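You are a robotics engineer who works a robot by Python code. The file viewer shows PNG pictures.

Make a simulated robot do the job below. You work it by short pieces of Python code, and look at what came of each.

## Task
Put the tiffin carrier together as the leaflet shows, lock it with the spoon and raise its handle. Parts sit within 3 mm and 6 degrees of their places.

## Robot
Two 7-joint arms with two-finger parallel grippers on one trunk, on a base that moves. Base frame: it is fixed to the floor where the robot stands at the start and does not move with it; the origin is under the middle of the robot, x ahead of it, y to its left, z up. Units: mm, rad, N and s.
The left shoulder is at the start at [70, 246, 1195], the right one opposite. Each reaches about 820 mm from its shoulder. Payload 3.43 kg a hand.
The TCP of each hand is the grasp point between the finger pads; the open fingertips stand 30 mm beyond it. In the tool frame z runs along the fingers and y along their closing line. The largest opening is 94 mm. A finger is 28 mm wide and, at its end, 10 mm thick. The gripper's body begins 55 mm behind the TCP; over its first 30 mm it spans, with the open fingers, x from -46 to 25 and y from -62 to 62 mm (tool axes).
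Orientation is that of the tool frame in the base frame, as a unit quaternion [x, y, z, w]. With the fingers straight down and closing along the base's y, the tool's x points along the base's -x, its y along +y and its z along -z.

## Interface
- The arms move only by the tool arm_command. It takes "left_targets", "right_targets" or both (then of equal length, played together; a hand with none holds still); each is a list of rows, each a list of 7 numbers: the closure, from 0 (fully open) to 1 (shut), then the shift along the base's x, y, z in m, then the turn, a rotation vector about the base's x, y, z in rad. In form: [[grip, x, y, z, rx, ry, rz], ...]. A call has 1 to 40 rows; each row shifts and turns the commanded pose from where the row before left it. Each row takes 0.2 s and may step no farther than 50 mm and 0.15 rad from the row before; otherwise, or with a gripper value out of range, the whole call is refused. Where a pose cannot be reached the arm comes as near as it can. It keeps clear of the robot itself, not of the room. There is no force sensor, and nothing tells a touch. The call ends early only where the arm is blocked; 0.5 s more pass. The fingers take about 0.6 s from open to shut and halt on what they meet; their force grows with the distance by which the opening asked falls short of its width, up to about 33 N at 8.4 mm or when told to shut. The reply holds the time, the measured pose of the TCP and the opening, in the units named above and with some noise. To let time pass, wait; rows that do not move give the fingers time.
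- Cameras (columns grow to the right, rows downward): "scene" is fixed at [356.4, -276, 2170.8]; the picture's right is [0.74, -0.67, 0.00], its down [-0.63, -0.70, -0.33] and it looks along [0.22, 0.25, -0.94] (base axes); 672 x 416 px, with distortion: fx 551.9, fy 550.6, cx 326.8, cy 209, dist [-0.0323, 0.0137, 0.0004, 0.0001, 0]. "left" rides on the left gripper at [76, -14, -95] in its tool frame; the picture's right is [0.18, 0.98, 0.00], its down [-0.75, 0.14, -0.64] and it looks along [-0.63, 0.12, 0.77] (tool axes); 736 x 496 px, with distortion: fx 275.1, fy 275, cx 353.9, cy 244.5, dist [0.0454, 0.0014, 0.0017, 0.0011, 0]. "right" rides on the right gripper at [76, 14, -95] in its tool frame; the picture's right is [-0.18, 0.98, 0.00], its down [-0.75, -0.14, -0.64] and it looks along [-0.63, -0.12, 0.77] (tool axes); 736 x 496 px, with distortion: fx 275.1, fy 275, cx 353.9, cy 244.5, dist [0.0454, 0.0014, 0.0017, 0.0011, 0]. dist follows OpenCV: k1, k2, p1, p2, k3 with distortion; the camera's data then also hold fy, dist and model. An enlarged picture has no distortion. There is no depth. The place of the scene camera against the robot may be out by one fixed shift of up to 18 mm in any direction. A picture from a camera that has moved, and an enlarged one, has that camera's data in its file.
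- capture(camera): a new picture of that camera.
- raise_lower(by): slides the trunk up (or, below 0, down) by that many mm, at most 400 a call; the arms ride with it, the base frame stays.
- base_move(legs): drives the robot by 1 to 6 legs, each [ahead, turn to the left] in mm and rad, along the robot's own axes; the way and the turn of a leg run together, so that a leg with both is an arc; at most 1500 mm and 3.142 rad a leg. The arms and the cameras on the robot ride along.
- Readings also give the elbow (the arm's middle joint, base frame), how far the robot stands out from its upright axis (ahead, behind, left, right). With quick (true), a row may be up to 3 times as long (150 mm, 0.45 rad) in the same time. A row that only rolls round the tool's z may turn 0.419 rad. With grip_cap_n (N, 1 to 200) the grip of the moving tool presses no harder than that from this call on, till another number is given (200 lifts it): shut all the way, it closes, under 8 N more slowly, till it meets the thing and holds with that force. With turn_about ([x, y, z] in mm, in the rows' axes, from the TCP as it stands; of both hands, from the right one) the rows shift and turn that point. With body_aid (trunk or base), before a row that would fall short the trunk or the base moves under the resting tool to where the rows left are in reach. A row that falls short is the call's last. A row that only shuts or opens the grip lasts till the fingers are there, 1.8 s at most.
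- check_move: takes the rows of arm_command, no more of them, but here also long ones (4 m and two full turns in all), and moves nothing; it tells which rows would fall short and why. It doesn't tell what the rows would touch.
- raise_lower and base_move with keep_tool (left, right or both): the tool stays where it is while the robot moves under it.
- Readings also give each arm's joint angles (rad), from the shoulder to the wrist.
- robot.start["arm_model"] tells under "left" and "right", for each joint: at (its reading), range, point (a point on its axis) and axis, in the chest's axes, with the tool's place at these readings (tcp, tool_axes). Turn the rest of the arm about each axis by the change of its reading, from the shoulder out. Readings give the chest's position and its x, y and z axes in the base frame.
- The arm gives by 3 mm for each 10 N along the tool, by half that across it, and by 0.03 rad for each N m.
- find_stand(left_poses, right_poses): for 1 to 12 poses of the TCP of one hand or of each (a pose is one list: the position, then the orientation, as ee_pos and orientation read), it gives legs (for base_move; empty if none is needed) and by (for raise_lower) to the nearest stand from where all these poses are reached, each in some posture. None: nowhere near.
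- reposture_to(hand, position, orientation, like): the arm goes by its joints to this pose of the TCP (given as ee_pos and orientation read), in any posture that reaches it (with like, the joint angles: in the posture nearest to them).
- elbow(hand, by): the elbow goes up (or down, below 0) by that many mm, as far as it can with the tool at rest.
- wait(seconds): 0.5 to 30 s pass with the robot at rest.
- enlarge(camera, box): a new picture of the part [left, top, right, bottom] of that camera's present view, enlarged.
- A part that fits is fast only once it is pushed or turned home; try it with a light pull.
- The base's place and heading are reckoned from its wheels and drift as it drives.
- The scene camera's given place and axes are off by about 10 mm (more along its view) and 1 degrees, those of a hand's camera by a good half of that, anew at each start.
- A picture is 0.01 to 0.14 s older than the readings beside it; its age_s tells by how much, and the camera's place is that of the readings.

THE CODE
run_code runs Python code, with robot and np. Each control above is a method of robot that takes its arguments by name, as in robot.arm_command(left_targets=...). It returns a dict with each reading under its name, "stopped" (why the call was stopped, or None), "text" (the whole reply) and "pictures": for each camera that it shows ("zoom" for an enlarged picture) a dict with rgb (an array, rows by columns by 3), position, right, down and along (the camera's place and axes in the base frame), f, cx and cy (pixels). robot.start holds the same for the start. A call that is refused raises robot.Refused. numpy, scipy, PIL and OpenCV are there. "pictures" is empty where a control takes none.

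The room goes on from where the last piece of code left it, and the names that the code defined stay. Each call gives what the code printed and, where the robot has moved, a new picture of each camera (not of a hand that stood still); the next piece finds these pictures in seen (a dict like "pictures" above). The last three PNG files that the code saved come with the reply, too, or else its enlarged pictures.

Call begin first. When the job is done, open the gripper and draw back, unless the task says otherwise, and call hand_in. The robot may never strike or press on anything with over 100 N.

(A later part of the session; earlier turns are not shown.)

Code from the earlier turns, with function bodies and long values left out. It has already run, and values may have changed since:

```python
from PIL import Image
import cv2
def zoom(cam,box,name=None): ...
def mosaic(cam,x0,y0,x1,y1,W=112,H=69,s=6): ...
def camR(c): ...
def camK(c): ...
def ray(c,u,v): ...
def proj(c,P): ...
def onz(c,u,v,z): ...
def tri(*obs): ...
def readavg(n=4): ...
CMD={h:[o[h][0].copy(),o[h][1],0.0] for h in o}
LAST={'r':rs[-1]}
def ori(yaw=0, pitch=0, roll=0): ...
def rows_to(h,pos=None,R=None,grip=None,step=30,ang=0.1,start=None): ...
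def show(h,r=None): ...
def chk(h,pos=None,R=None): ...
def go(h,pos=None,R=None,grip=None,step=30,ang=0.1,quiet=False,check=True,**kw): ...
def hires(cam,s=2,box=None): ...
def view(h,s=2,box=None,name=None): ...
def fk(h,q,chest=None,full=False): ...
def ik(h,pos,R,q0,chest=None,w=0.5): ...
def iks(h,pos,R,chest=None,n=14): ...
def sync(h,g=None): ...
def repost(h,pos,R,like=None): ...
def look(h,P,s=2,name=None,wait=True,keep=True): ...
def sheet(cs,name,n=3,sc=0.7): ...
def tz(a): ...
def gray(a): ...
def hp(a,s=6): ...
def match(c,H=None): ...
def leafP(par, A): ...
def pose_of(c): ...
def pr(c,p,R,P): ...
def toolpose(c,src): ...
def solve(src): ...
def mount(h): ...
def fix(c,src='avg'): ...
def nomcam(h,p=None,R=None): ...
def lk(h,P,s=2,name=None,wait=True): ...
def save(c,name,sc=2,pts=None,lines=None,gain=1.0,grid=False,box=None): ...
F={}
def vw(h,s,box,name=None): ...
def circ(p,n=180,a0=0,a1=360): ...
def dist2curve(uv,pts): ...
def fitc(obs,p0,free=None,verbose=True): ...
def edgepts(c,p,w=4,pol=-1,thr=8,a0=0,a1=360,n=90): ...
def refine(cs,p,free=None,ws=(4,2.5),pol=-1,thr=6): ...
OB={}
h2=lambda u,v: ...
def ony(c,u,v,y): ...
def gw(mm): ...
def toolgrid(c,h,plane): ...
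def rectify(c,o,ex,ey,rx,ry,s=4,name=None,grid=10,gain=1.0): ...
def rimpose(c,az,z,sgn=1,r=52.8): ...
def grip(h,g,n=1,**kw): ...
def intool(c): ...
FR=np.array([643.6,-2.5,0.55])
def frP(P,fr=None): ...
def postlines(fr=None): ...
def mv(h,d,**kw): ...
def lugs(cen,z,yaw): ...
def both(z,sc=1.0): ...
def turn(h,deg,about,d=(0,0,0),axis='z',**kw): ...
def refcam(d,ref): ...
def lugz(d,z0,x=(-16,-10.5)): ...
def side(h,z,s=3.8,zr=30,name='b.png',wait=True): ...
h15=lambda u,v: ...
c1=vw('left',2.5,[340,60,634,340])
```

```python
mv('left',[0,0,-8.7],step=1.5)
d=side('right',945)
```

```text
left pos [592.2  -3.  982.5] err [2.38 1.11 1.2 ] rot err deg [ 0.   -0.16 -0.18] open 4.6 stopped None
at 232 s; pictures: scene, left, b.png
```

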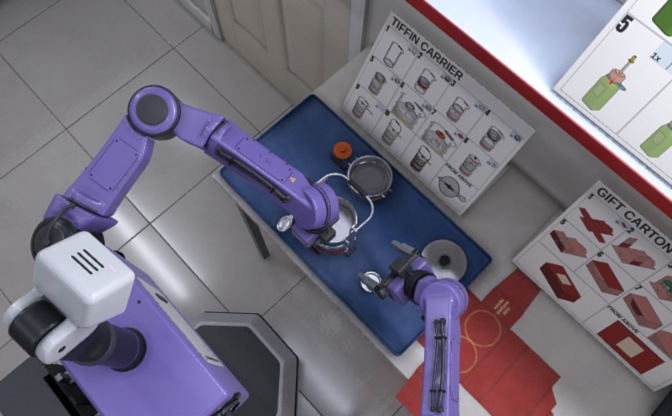

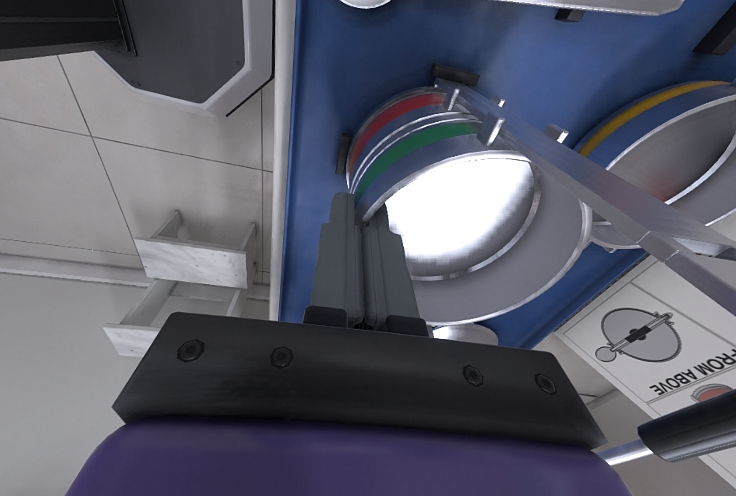

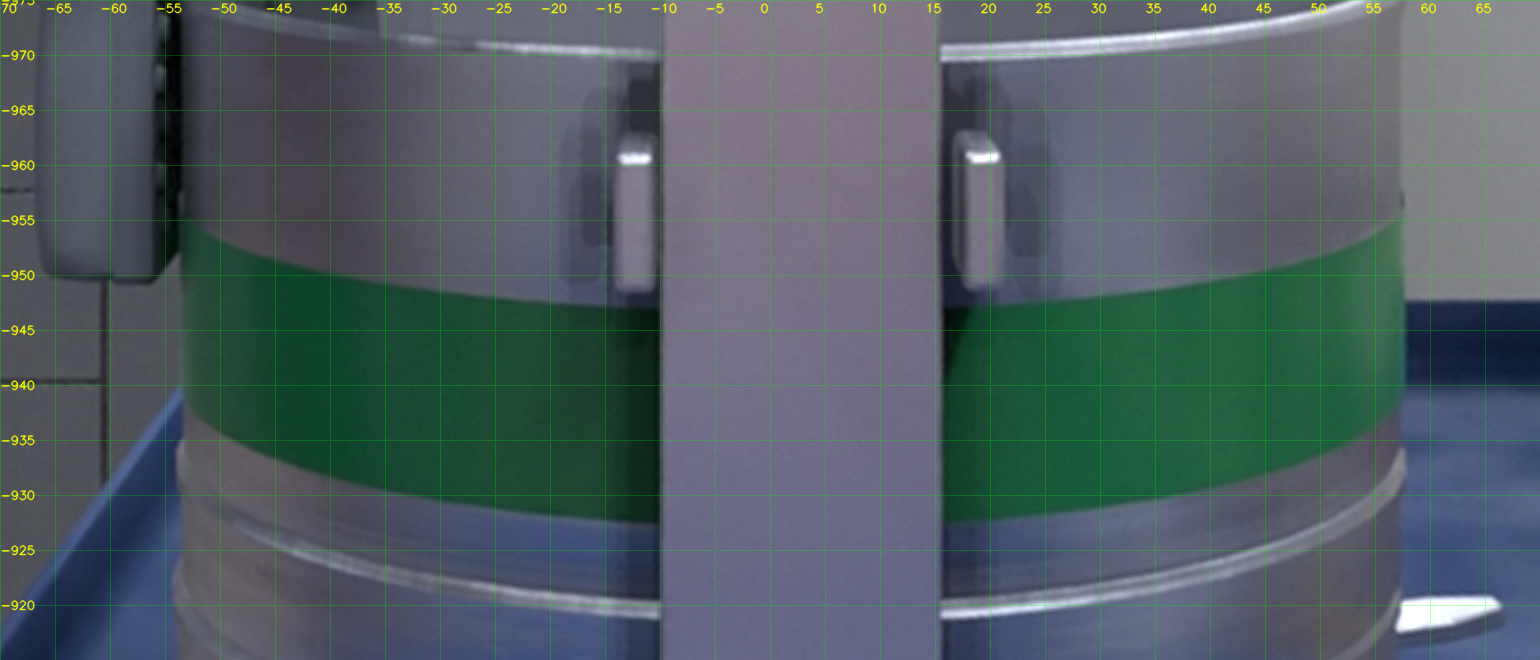

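```python
mv('left',[-0.3,0,-0.4])
grip('left',gw(20),3)
mv('left',[0,0,50],step=10)
c=lk('left',[643,0,975],2.2,'a.png')
print(refine([c],[643.6,-2.5,975.5,55,.01,.01],[0,1,2,4,5],ws=(8,4,2.5)))
go('left',[585,-3,1130],step=20,quiet=True)
go('left',[660,200,1130])
def handle_pts(ang=100,fr=None):
    # wire in its own plane: (y, distance from the pivot)
    a=np.radians(np.linspace(0,90,12));L=75;rr=32;w=68.5
    half=np.vstack([np.c_[np.full(12,w),np.linspace(0,L-rr,12)],np.c_[w-rr+rr*np.cos(a),L-rr+rr*np.sin(a)],np.c_[np.linspace(w-rr,0,10),np.full(10,L)]])
    W=np.vstack([half,half[::-1]*[-1,1]]);t=np.radians(ang)
    return frP(np.c_[W[:,1]*np.sin(t),W[:,0],1050.5+W[:,1]*np.cos(t)],fr),np.where((abs(W[:,0])<28),5.5,2.5)
def obst(ang=100):
    P,r=handle_pts(ang); Q=frP([[x,y,z] for x in(-9,0,9) for y in(-59.5,59.5) for z in np.linspace(875,1062,48)])
    Q2=frP([[0,y,1050.5] for y in(-68,-64,64,68)])
    return np.vstack([P,Q,Q2]),np.r_[r,np.full(len(Q),1.8),np.full(4,3.5)]
def boxes(h,op):
    s=-1 if h=='left' else 1
    return {'f+':([-14,op/2,0],[14,op/2+10,30]),'f-':([-14,-op/2-10,0],[14,-op/2,30]),'F+':([-16,op/2-2.5,-55],[16,op/2+16,0]),'F-':([-16,-op/2-16,-55],[16,-op/2+2.5,0]),
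     'body':([-26,-max(49,op/2+16),-106],[26,max(49,op/2+16),-53]),'box':([-46,-16,-116],[-25,16,-59]),'ring':([-33,-33,-160],[33,33,-105]),'cam':([66,s*16-16,-143],[104,s*16+16,-95]),'stalk':([30,s*10-12,-143],[70,s*10+12,-113]),'wrist':([-45,-45,-235],[45,45,-160])}
def clear(h,p,R,op,ob=None):
    P,r=ob or obst(); Q=R.inv().apply(P-p); out={}
    for k,(lo,hi) in boxes(h,op).items(): out[k]=(np.linalg.norm(np.maximum(np.maximum(np.array(lo)-Q,Q-np.array(hi)),0),axis=1)-r).min()
    k=min(out,key=out.get); return round(out[k],1),k
for az in(120,124,128,132):
    print(az,min(clear('left',*rimpose(OB['yellow'],az,z),20) for z in range(909,1130,10)),min(clear('left',*rimpose(FR,az,z),18) for z in range(1015,1130,5)),ik('left',*rimpose(OB['yellow'],az,909),LAST['r']['left_joint angles']))
save(F['l1'],'b.png',1,lines=[handle_pts()[0]])
```

```text
left pos [591.2  -4.1 982.7] err [1.68 0.01 1.8 ] rot err deg [-0.16 -0.33 -0.18] open 4.6 stopped None
left pos [591.5  -2.2 981.1] err [1.98 1.91 0.2 ] rot err deg [ 0.32  0.17 -0.18] open 20.1 stopped None
left pos [ 591.1   -2.5 1032.3] err [1.58 1.61 1.4 ] rot err deg [ 0.32  0.17 -0.18] open 20.1 stopped None
(array([644.33,  -2.4 , 976.03,  55.  ,   0.34,   0.09]), np.float64(0.56), 65)
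left pos [ 663.2  201.1 1130. ] err [3.2 1.1 0. ] rot err deg [ 0.16  0.16 -0.18] open 20.1 stopped None
120 (np.float64(21.7), 'box') (np.float64(4.2), 'body') (array([ 1.49,  0.14,  1.38,  0.8 , -1.  , -1.64, -1.46]), np.float64(0.007355323926203554), np.float64(0.5397435104931043))
124 (np.float64(17.2), 'box') (np.float64(4.2), 'body') (array([ 1.47,  0.15,  1.42,  0.83, -1.03, -1.66, -1.37]), np.float64(0.008821195529434417), np.float64(0.5515617046217461))
128 (np.float64(12.5), 'box') (np.float64(4.9), 'body') (array([ 1.49,  0.15,  1.38,  0.85, -1.01, -1.64, -1.29]), np.float64(0.007523011111939952), np.float64(0.5556140696851721))
132 (np.float64(8.5), 'box') (np.float64(7.2), 'body') (array([ 1.51,  0.15,  1.33,  0.87, -0.97, -1.61, -1.22]), np.float64(0.006212552687241429), np.float64(0.5557023329758899))
at 240 s; pictures: scene, left, a.png, b.png
```

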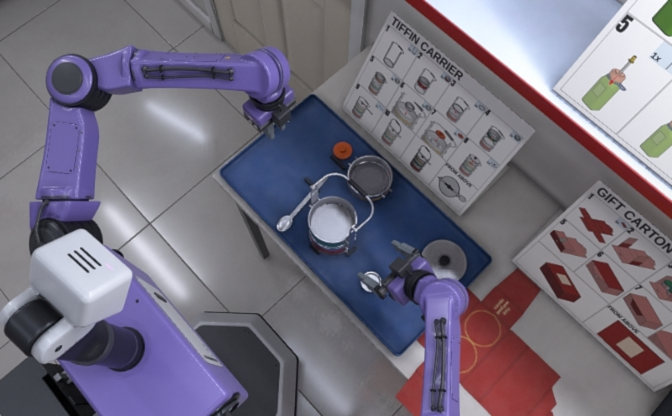

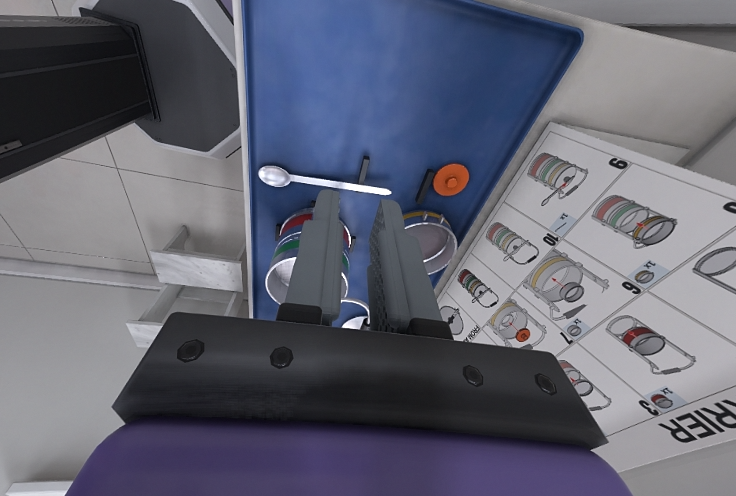

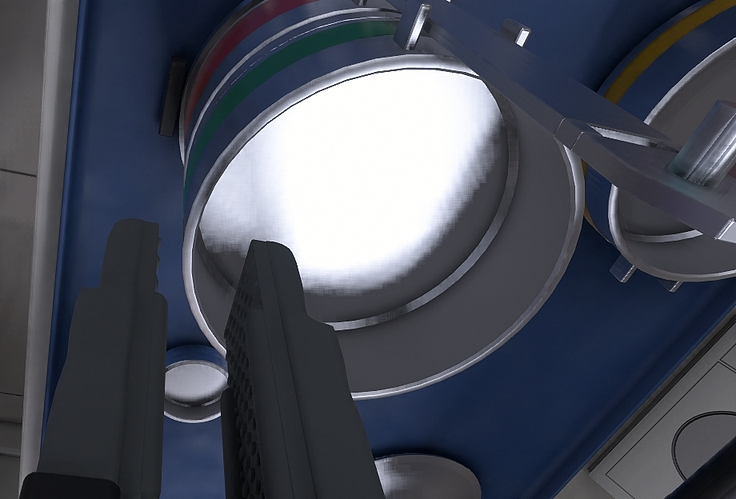

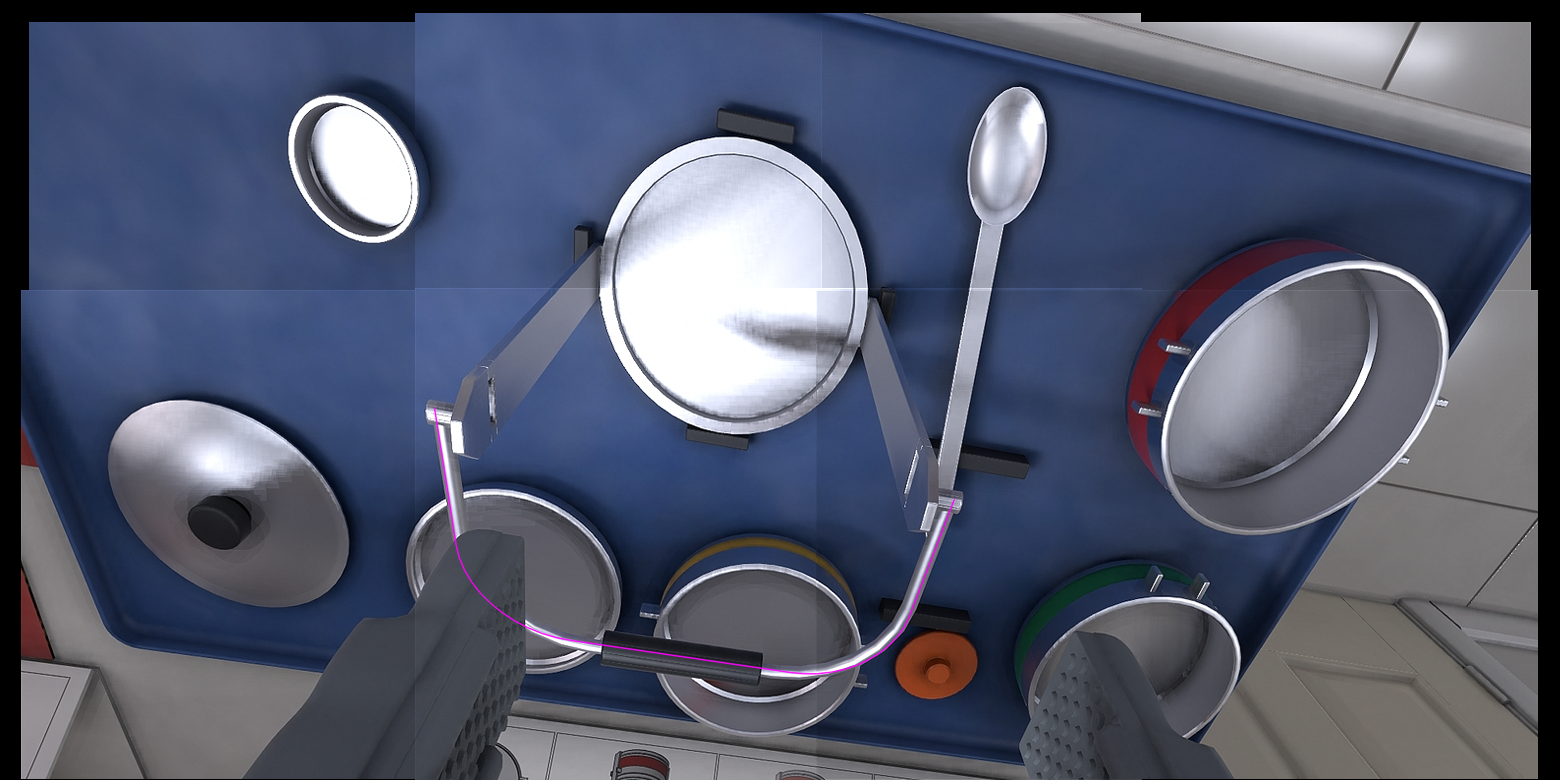

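```python
p,R=rimpose(OB['yellow'],129,965)
go('left',[760,170,1100],R)
go('left',p+[10,50,20],R,step=20); go('left',p+[5,12,0],R,step=12)
print(LAST['r']['left_joint angles'],LAST['r']['left_elbow'])
c=vw('left',2.5,[280,40,640,340])
ye=refine([c],OB['yellow'],[0,1,2],ws=(10,4,2.5)); print(ye,OB['yellow'])
save(c,'a.png',1.5,lines=[circ(ye[0])]+lugs(ye[0],ye[0][2],2.0))
```

```text
left pos [ 762.6  172.4 1100.3] err [2.6 2.4 0.3] rot err deg [-0.32 -0.11  0.01] open 20.1 stopped None
left pos [782.8 127.1 985. ] err [2.64 2.16 0.  ] rot err deg [-0.18 -0.18  0.15] open 20.1 stopped None
left pos [777.7  87.9 964.5] err [ 2.54  0.96 -0.5 ] rot err deg [-0.14 -0.29  0.15] open 20.1 stopped None
[1.555, 0.204, 1.471, 0.888, -0.965, -1.778, -1.225] [500.8, 276.6, 1182.6]
(array([803.4 ,  32.94, 904.13,  54.83]), np.float64(0.41), 75) [803.39  33.91 904.6   54.83]
at 246 s; pictures: scene, left, a.png
```

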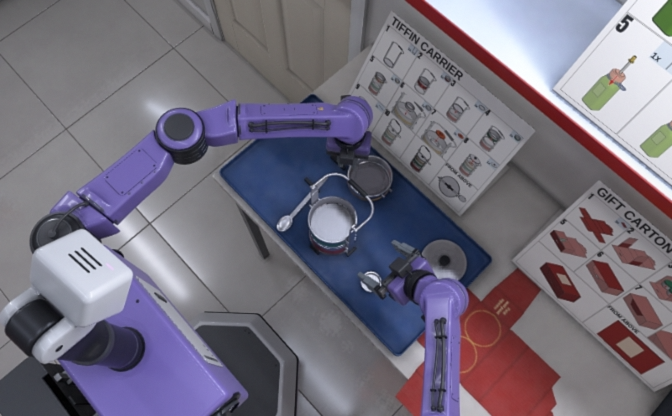

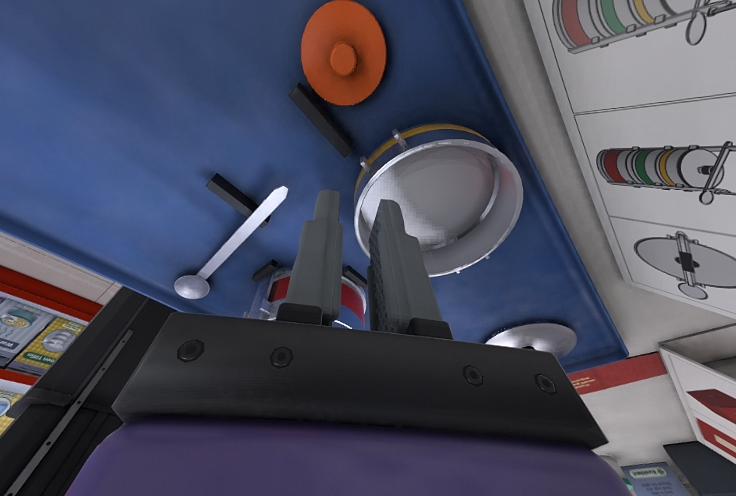

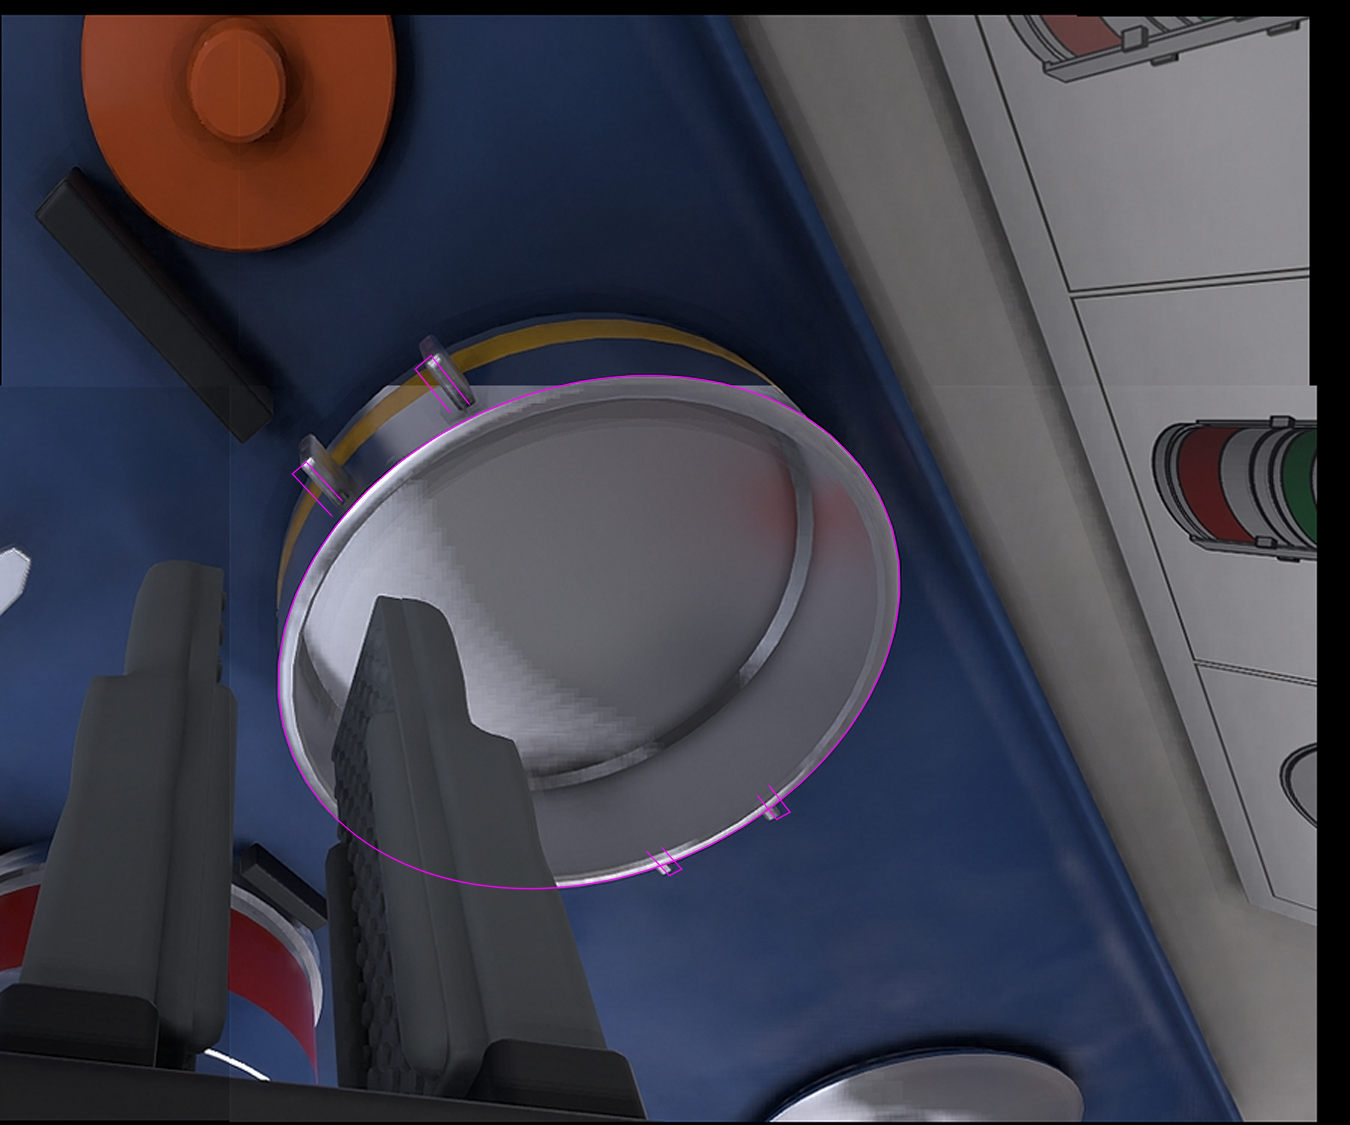

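```python
A=onz(c,*h15(308,461),899);B=onz(c,*h15(433,357),899); cc=ye[0][:2]; m=(A+B)/2
az=np.degrees(np.arctan2(m[1]-cc[1],m[0]-cc[0]))%360
print(A,B,np.linalg.norm(A-B),az,np.linalg.norm(m[:2]-cc))
CMD['left'][0]=CMD['left'][0]+[1.3,0.5,0.2]
p,R=rimpose([803.6,33.4],127.5,913.5,1,53.3)
go('left',p+[0,0,35],R,step=8); go('left',p,R,step=7)
grip('left',gw(10)); grip('left',1.0,4); LAST['r']=robot.wait(seconds=1.0); show('left')
c0=vw('left',2.5,[340,90,634,340]); print(refine([c0],[803.6,33.4,904.2,55,0.01,0.01],[0,1,2,4,5],ws=(12,6,3)),c0['T'][0])
mv('left',[2,3,20],step=4)
c1=vw('left',2.5,[340,90,634,340])
tin=refine([c1],[805.6,36.4,924.2,55,0.01,0.01],[0,1,2,4,5],ws=(12,6,3));print(tin,c1['T'][0])
Image.fromarray(np.hstack([c0['rgb'],save(c1,None,1,lines=[circ(tin[0])]+lugs(tin[0],tin[0][2],az-90))])).save('a.png')
```

```text
[790.5   95.32 899.  ] [815.31  95.89 899.  ] 24.8111093032771 90.45615480355288 62.668667175782666
left pos [772.2  76.  948.5] err [1.05 0.31 0.  ] rot err deg [-0.18 -0.18 -0.16] open 20.1 stopped None
left pos [771.7  75.9 914. ] err [0.55 0.21 0.5 ] rot err deg [-0.18 -0.18 -0.16] open 20.1 stopped None
left pos [771.8  75.9 913.7] err [0.65 0.21 0.2 ] rot err deg [-0.07 -0.15 -0.16] open 9.9 stopped None
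left pos [772.   75.8 914.2] err [0.85 0.11 0.7 ] rot err deg [-0.07 -0.15 -0.16] open 4.6 stopped None
left pos [772.   75.9 914.2] err [0.85 0.21 0.7 ] rot err deg [-0.07 -0.15 -0.16] open 4.6 stopped None
(array([803.78,  33.56, 904.66,  55.  ,   0.03,   0.09]), np.float64(0.44), 62) [771.96  76.08 913.29]
left pos [774.1  80.2 932.8] err [ 0.95  1.51 -0.7 ] rot err deg [ 0.04 -0.11 -0.16] open 4.6 stopped None
(array([805.42,  37.08, 923.58,  55.  ,  -0.02,   0.09]), np.float64(0.41), 61) [773.59  79.67 932.26]
at 254 s; pictures: scene, left, a.png
```

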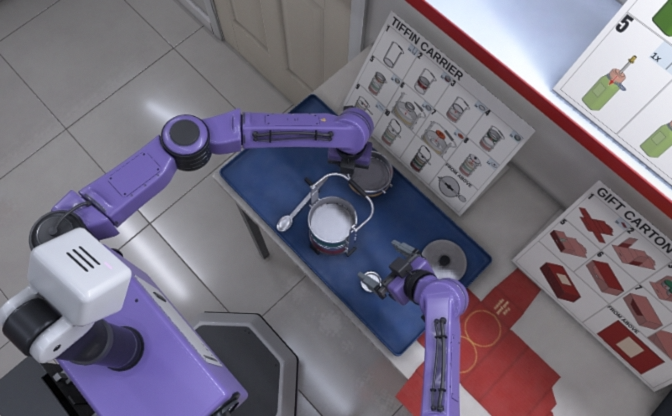

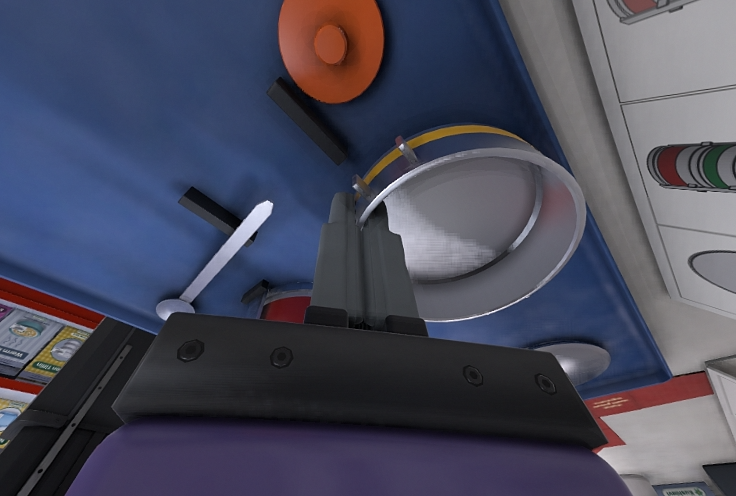

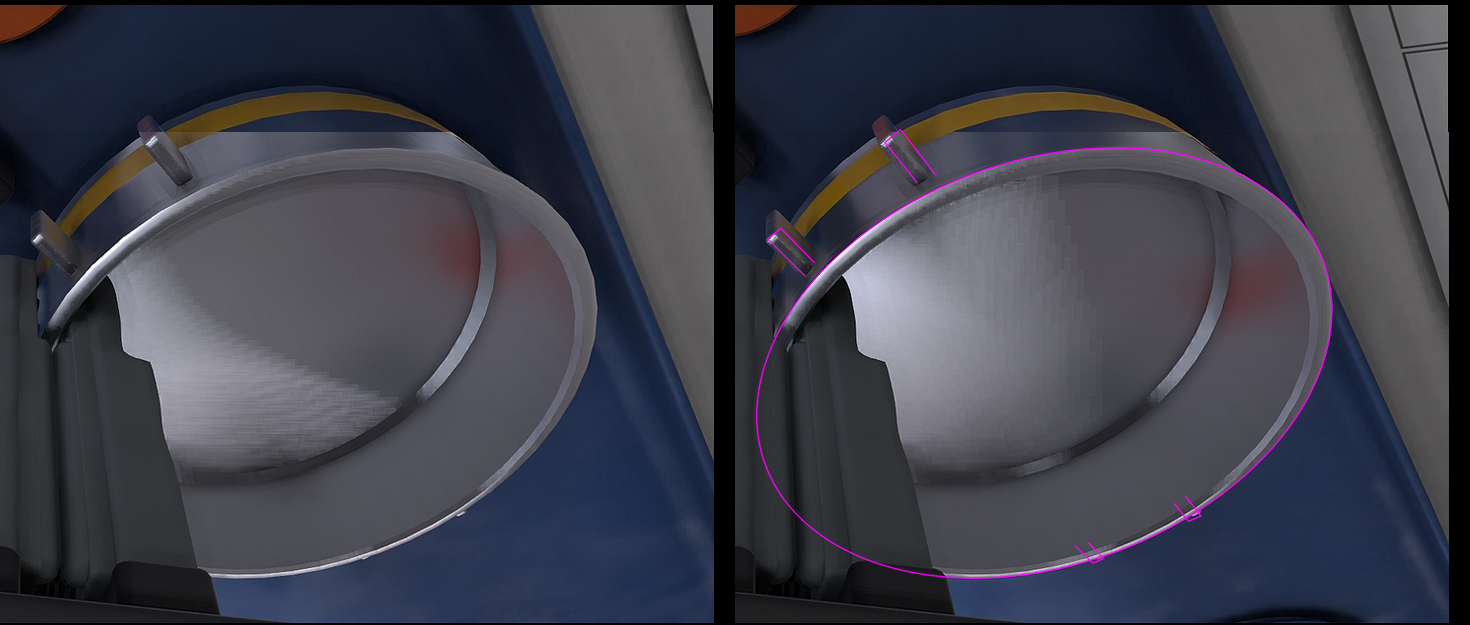

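```python
mv('left',[8,35,60],step=12,quiet=True)
go('left',[*CMD['left'][0][:2],1135],step=20,quiet=True)
go('right',[653,-170,1135],ori(90,45))
go('left',[643.8-31.8-0.3,-2.5+42.6-0.5,1135],step=20)
mv('left',[0,0,-19],step=8)
c1=vw('left',2.5,[340,60,634,340])
tin=[*(c1['T'][0]+[31.83,-42.6,-8.7]),55];print(tin,c1['T'][0])
save(c1,'a.png',1.5,lines=[circ(tin)]+lugs(tin,tin[2],FR[2])+postlines())
```

```text
right pos [ 652.4 -169.9 1135.5] err [-0.6  0.1  0.5] rot err deg [ 0.15 -0.14  0.12] open 94.0 stopped None
left pos [ 613.4   41.4 1134.3] err [ 1.7  1.8 -0.7] rot err deg [ 0.04 -0.11 -0.05] open 4.6 stopped None
left pos [ 613.2   41.2 1115.7] err [ 1.5  1.6 -0.3] rot err deg [-0.07 -0.15 -0.16] open 4.6 stopped None
[np.float64(644.5456893628052), np.float64(-1.995122411462411), np.float64(1106.394127207586), 55] [ 612.72   40.6  1115.09]
at 264 s; pictures: scene, right, left, a.png
```

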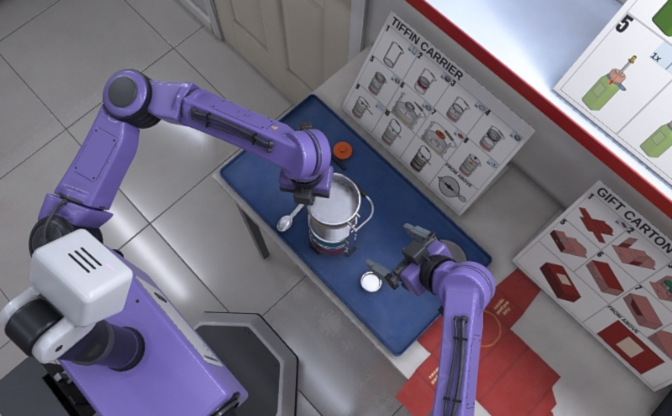

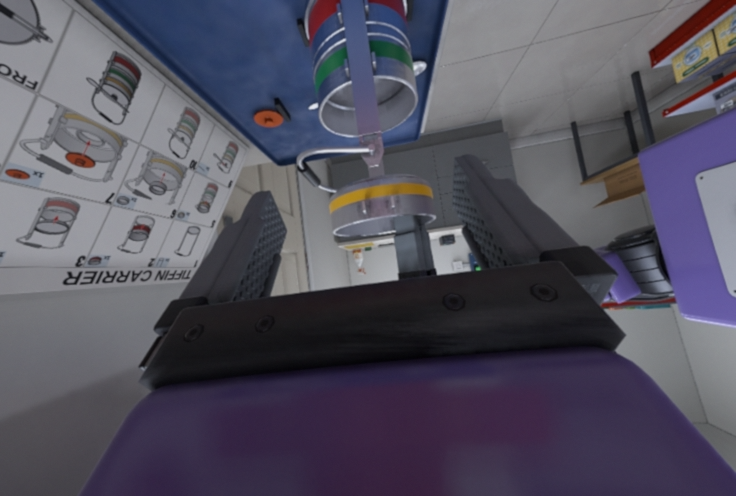

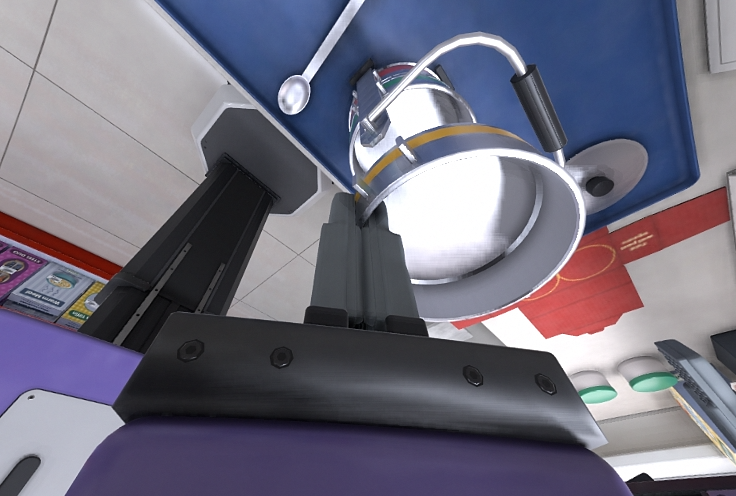

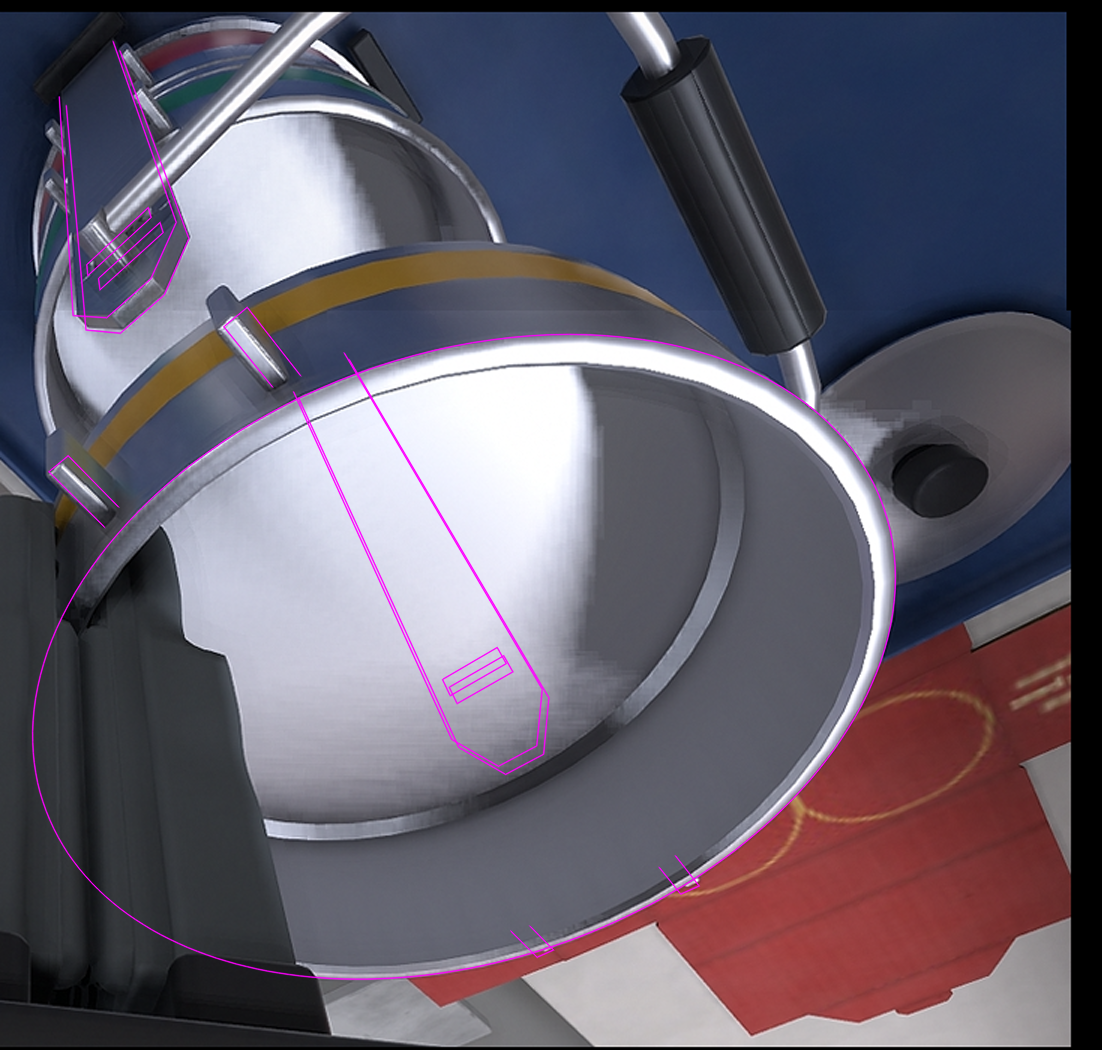

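```python
mv('left',[-0.6,-0.4,-28],step=5)
c,d=both(1063.3)
```

```text
left pos [ 614.    39.5 1088.2] err [2.9 0.3 0.2] rot err deg [-0.07 -0.15 -0.16] open 4.6 stopped None
at 266 s; pictures: scene, left, a.png
```

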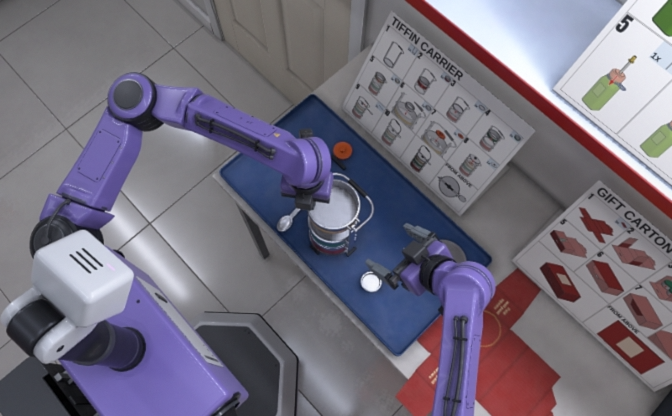

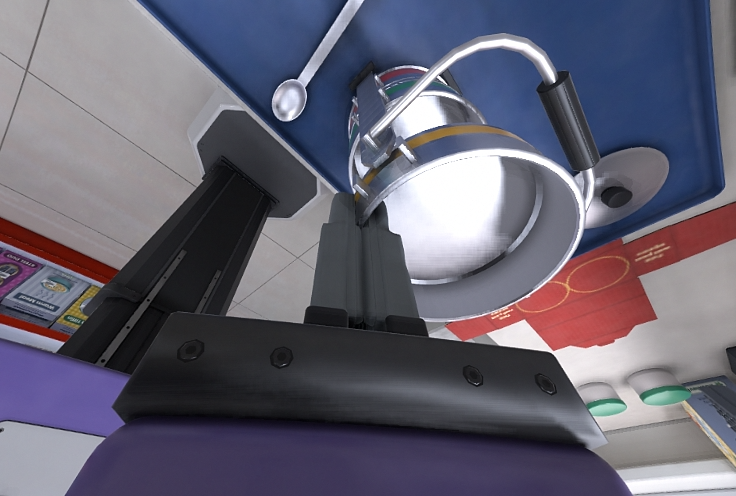

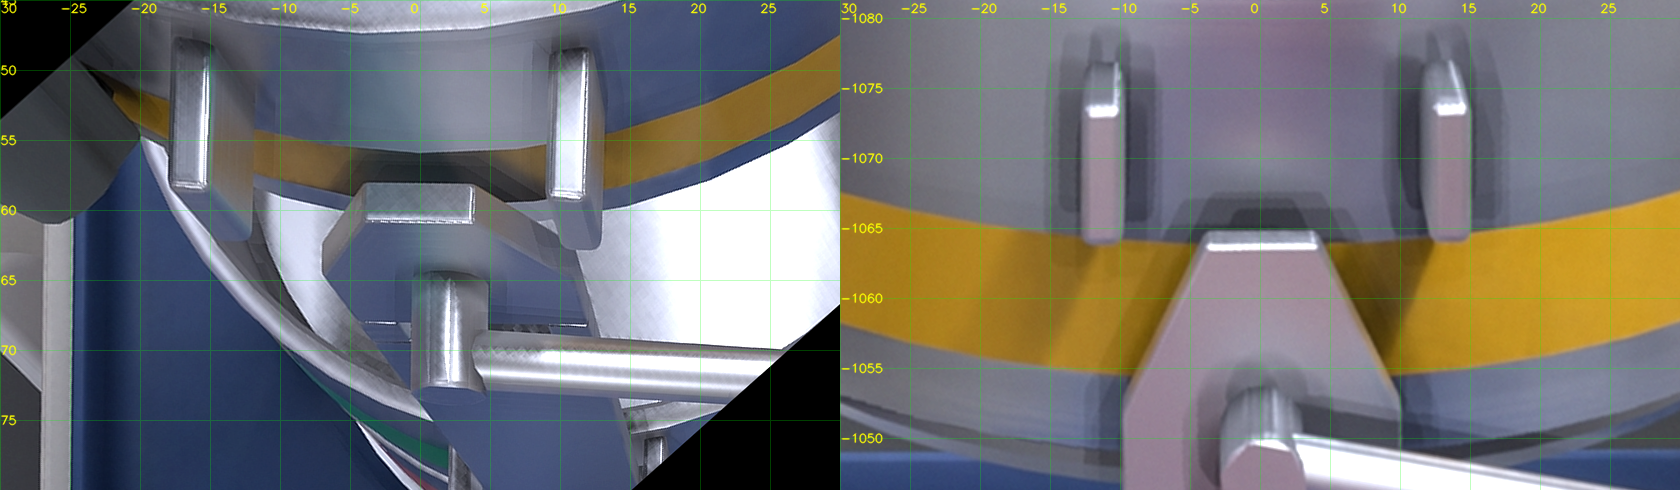

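```python
turn('left',-0.9,[FR[0],FR[1],0],(-0.1,0.1,0))
mv('left',[0,0,-24],step=4)
c,d=both(1045)
```

```text
left pos [ 611.9   40.4 1087.1] err [ 0.24  0.59 -0.9 ] rot err deg [0.11 0.04 0.23] open 4.6 stopped None
left pos [ 613.1   41.  1063.7] err [ 1.44  1.19 -0.3 ] rot err deg [0.11 0.04 0.12] open 4.6 stopped None
at 269 s; pictures: scene, left, a.png
```

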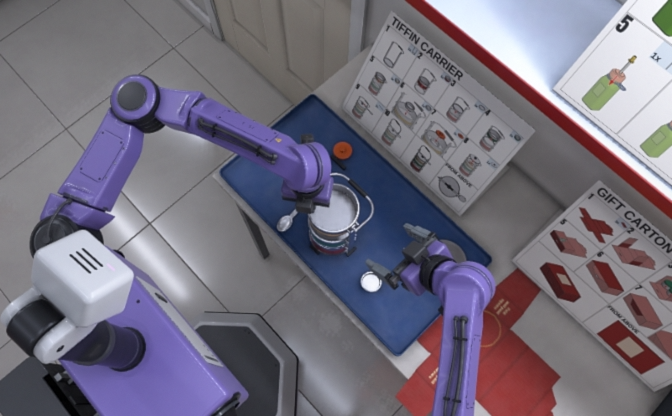

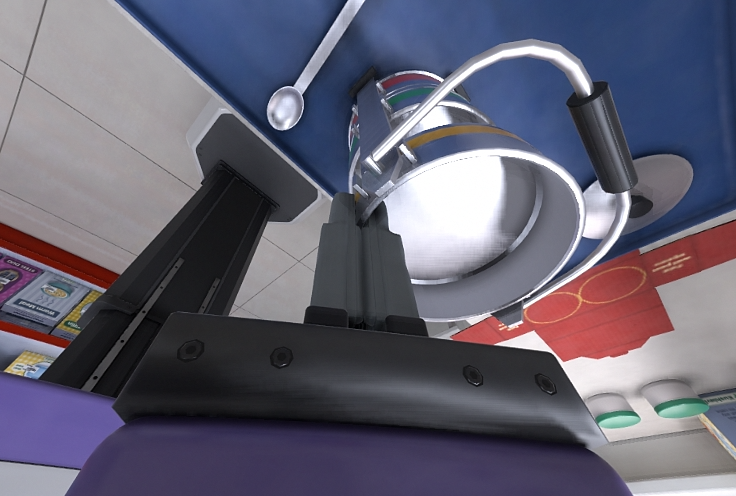

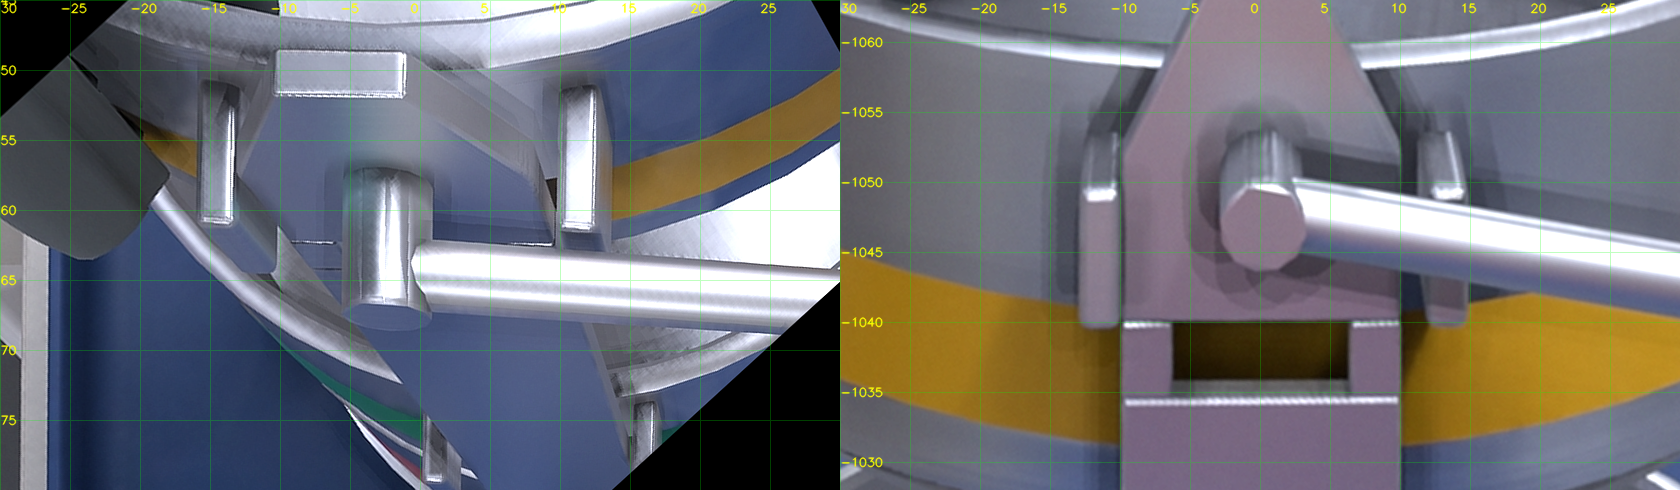

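```python
mv('left',[-0.7,0,-6],step=3)
go('left',[*CMD['left'][0][:2],1028],step=6)
go('right',[653,-160,1030],ori(90,45))
d=side('right',985)
```

```text
left pos [ 613.    40.7 1057.7] err [ 2.04  0.89 -0.3 ] rot err deg [0.11 0.04 0.12] open 4.6 stopped None
left pos [ 613.    41.  1026.5] err [ 2.04  1.19 -1.5 ] rot err deg [0.11 0.04 0.12] open 4.6 stopped None
right pos [ 652.9 -160.1 1028.4] err [-0.1 -0.1 -1.6] rot err deg [ 0.08 -0.21  0.09] open 94.0 stopped None
at 273 s; pictures: scene, right, left, b.png
```

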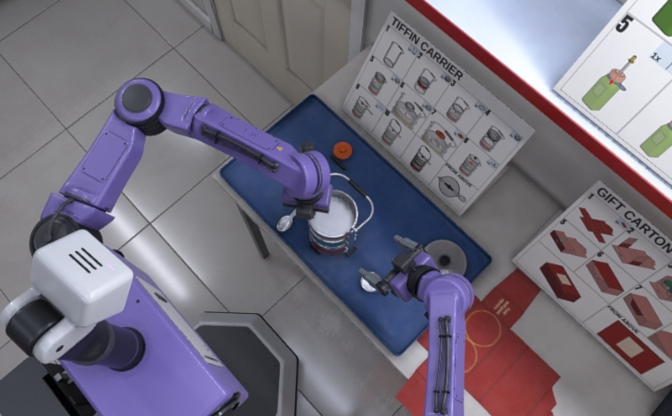

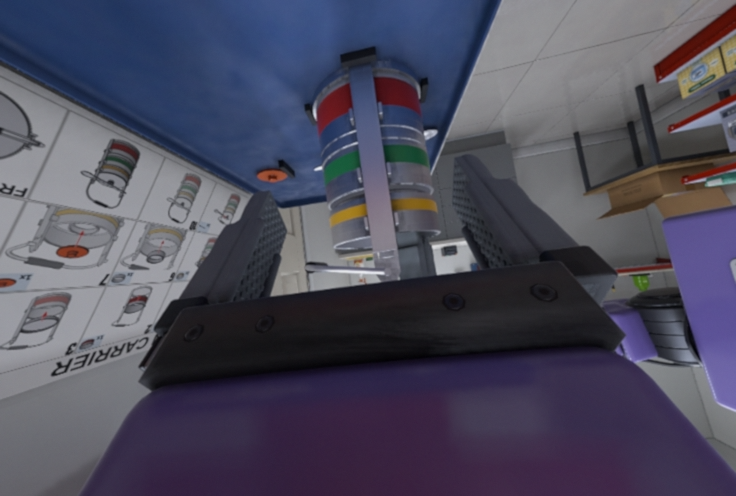

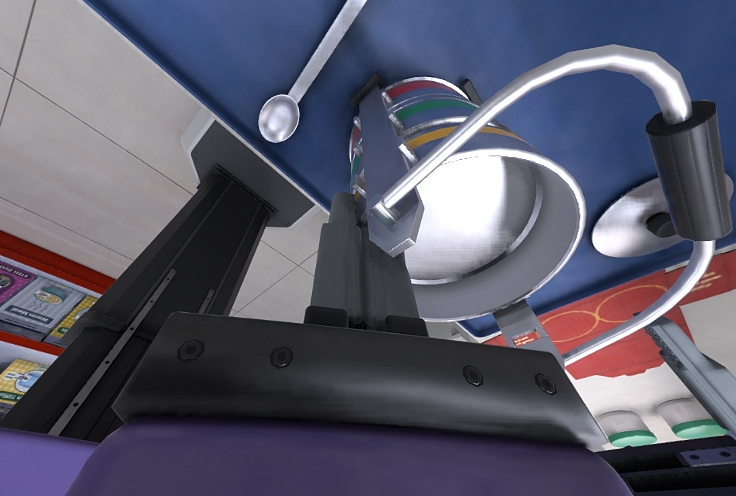

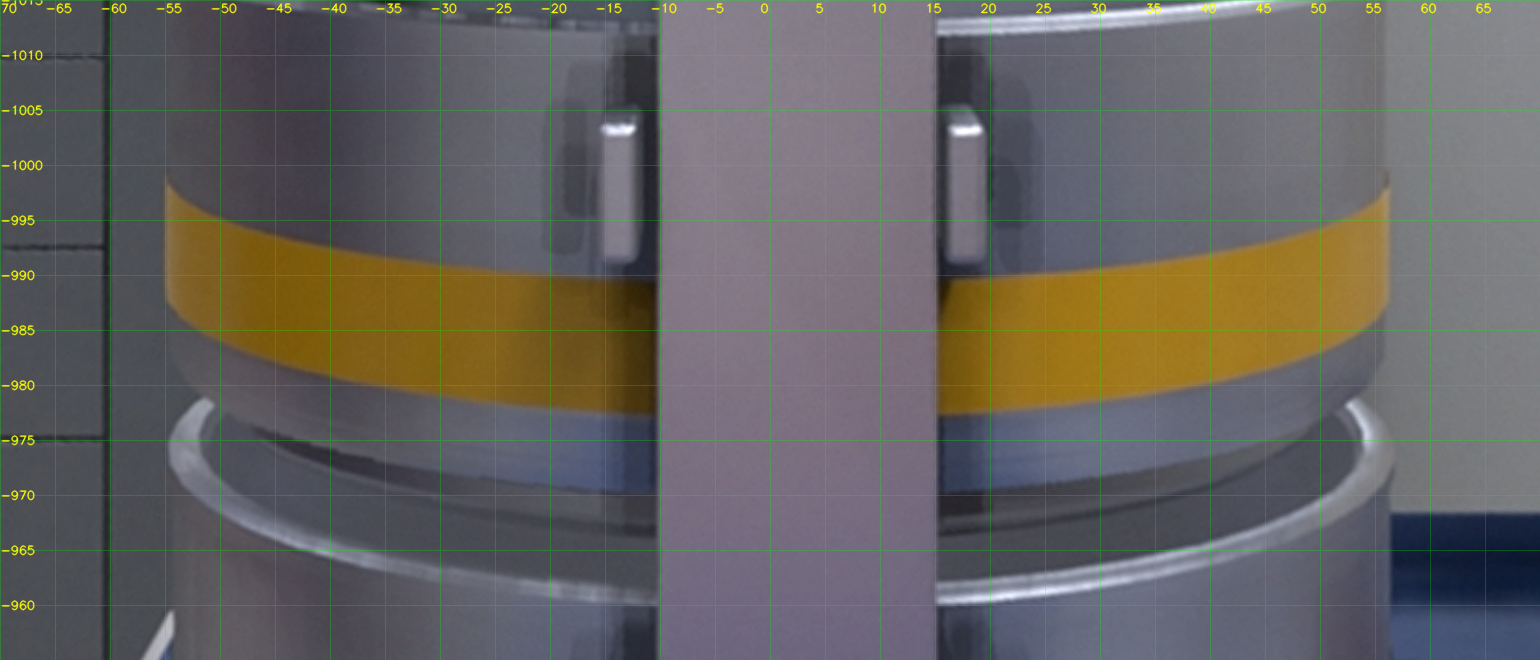

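```python
mv('left',[0.4,0,-7.8],step=1.5)
d=side('right',985)
```

```text
left pos [ 612.2   39.7 1020.4] err [ 0.84 -0.11  0.2 ] rot err deg [0.11 0.04 0.12] open 4.6 stopped None
at 275 s; pictures: scene, left, b.png
```

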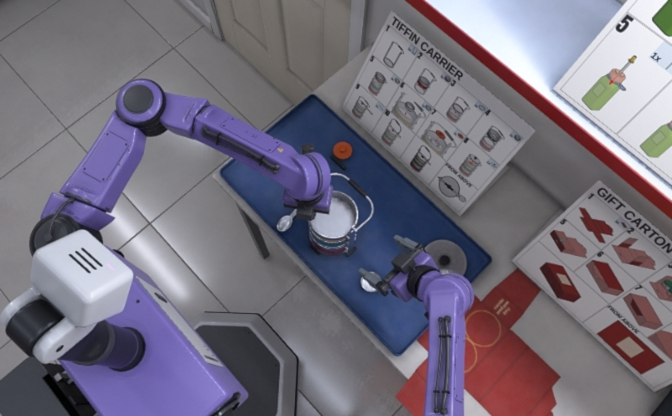

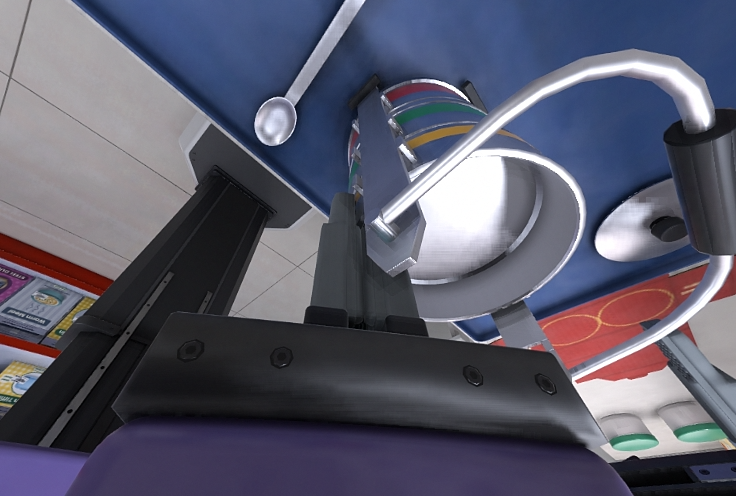

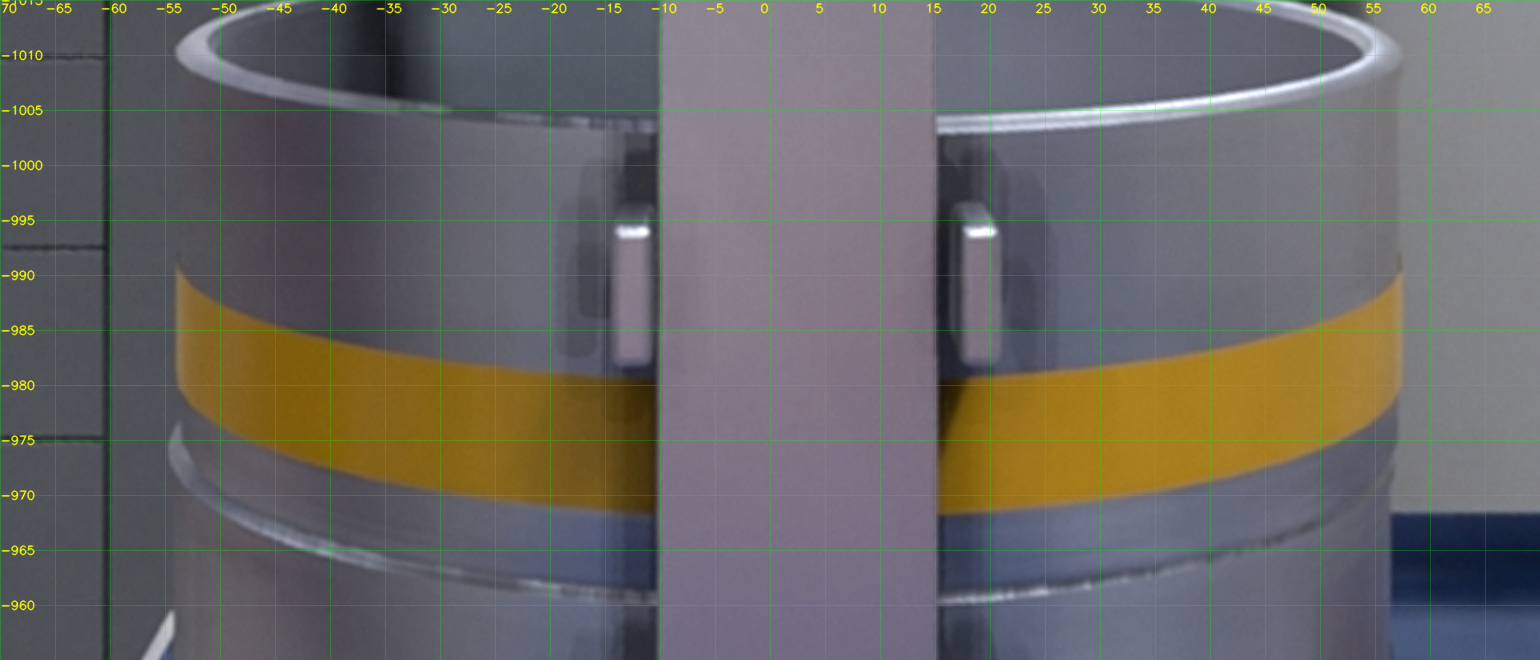

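```python
mv('left',[-0.4,0,-0.3])
grip('left',gw(17),3)
mv('left',[0,0,50],step=8)
c=lk('left',[643,0,1011],2.2,None)
print(refine([c],[643.6,-2.5,1011,55,.01,.01],[0,1,2,4,5],ws=(8,4,2.5)))
mv('left',[0,0,70],step=20,quiet=True)
go('left',[720,150,1160],ori(-20,20),grip=0)
go('left',[770,90,1150],ori(-10,48))
c=vw('left',4,[170,20,560,260]); match(c,None)
im=cv2.warpPerspective(c['rgb'],c['H']@np.array([[1/1.5,0,0],[0,1/1.5,380],[0,0,1]]),(2100,930),flags=cv2.INTER_CUBIC|cv2.WARP_INVERSE_MAP)
Image.fromarray(np.clip(im*1.4,0,255).astype(np.uint8)).save('a.png')
```

```text
left pos [ 612.    39.9 1020.2] err [1.04 0.09 0.3 ] rot err deg [0.   0.   0.12] open 4.6 stopped None
left pos [ 611.5   40.9 1020.3] err [0.54 1.09 0.4 ] rot err deg [ 0.04 -0.11 -0.35] open 17.5 stopped None
left pos [ 612.1   40.8 1069.6] err [ 1.14  0.99 -0.3 ] rot err deg [ 0.18 -0.18 -0.35] open 17.5 stopped None
(array([ 642.68,   -3.  , 1008.86,   55.  ,   -1.32,   -0.51]), np.float64(0.65), 68)
left pos [ 722.   150.6 1159.7] err [ 2.   0.6 -0.3] rot err deg [0.13 0.21 0.24] open 93.5 stopped None
left pos [ 772.    89.8 1148.3] err [ 2.  -0.2 -1.7] rot err deg [ 0.02  0.17 -0.17] open 93.5 stopped None
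at 288 s; pictures: scene, left
```

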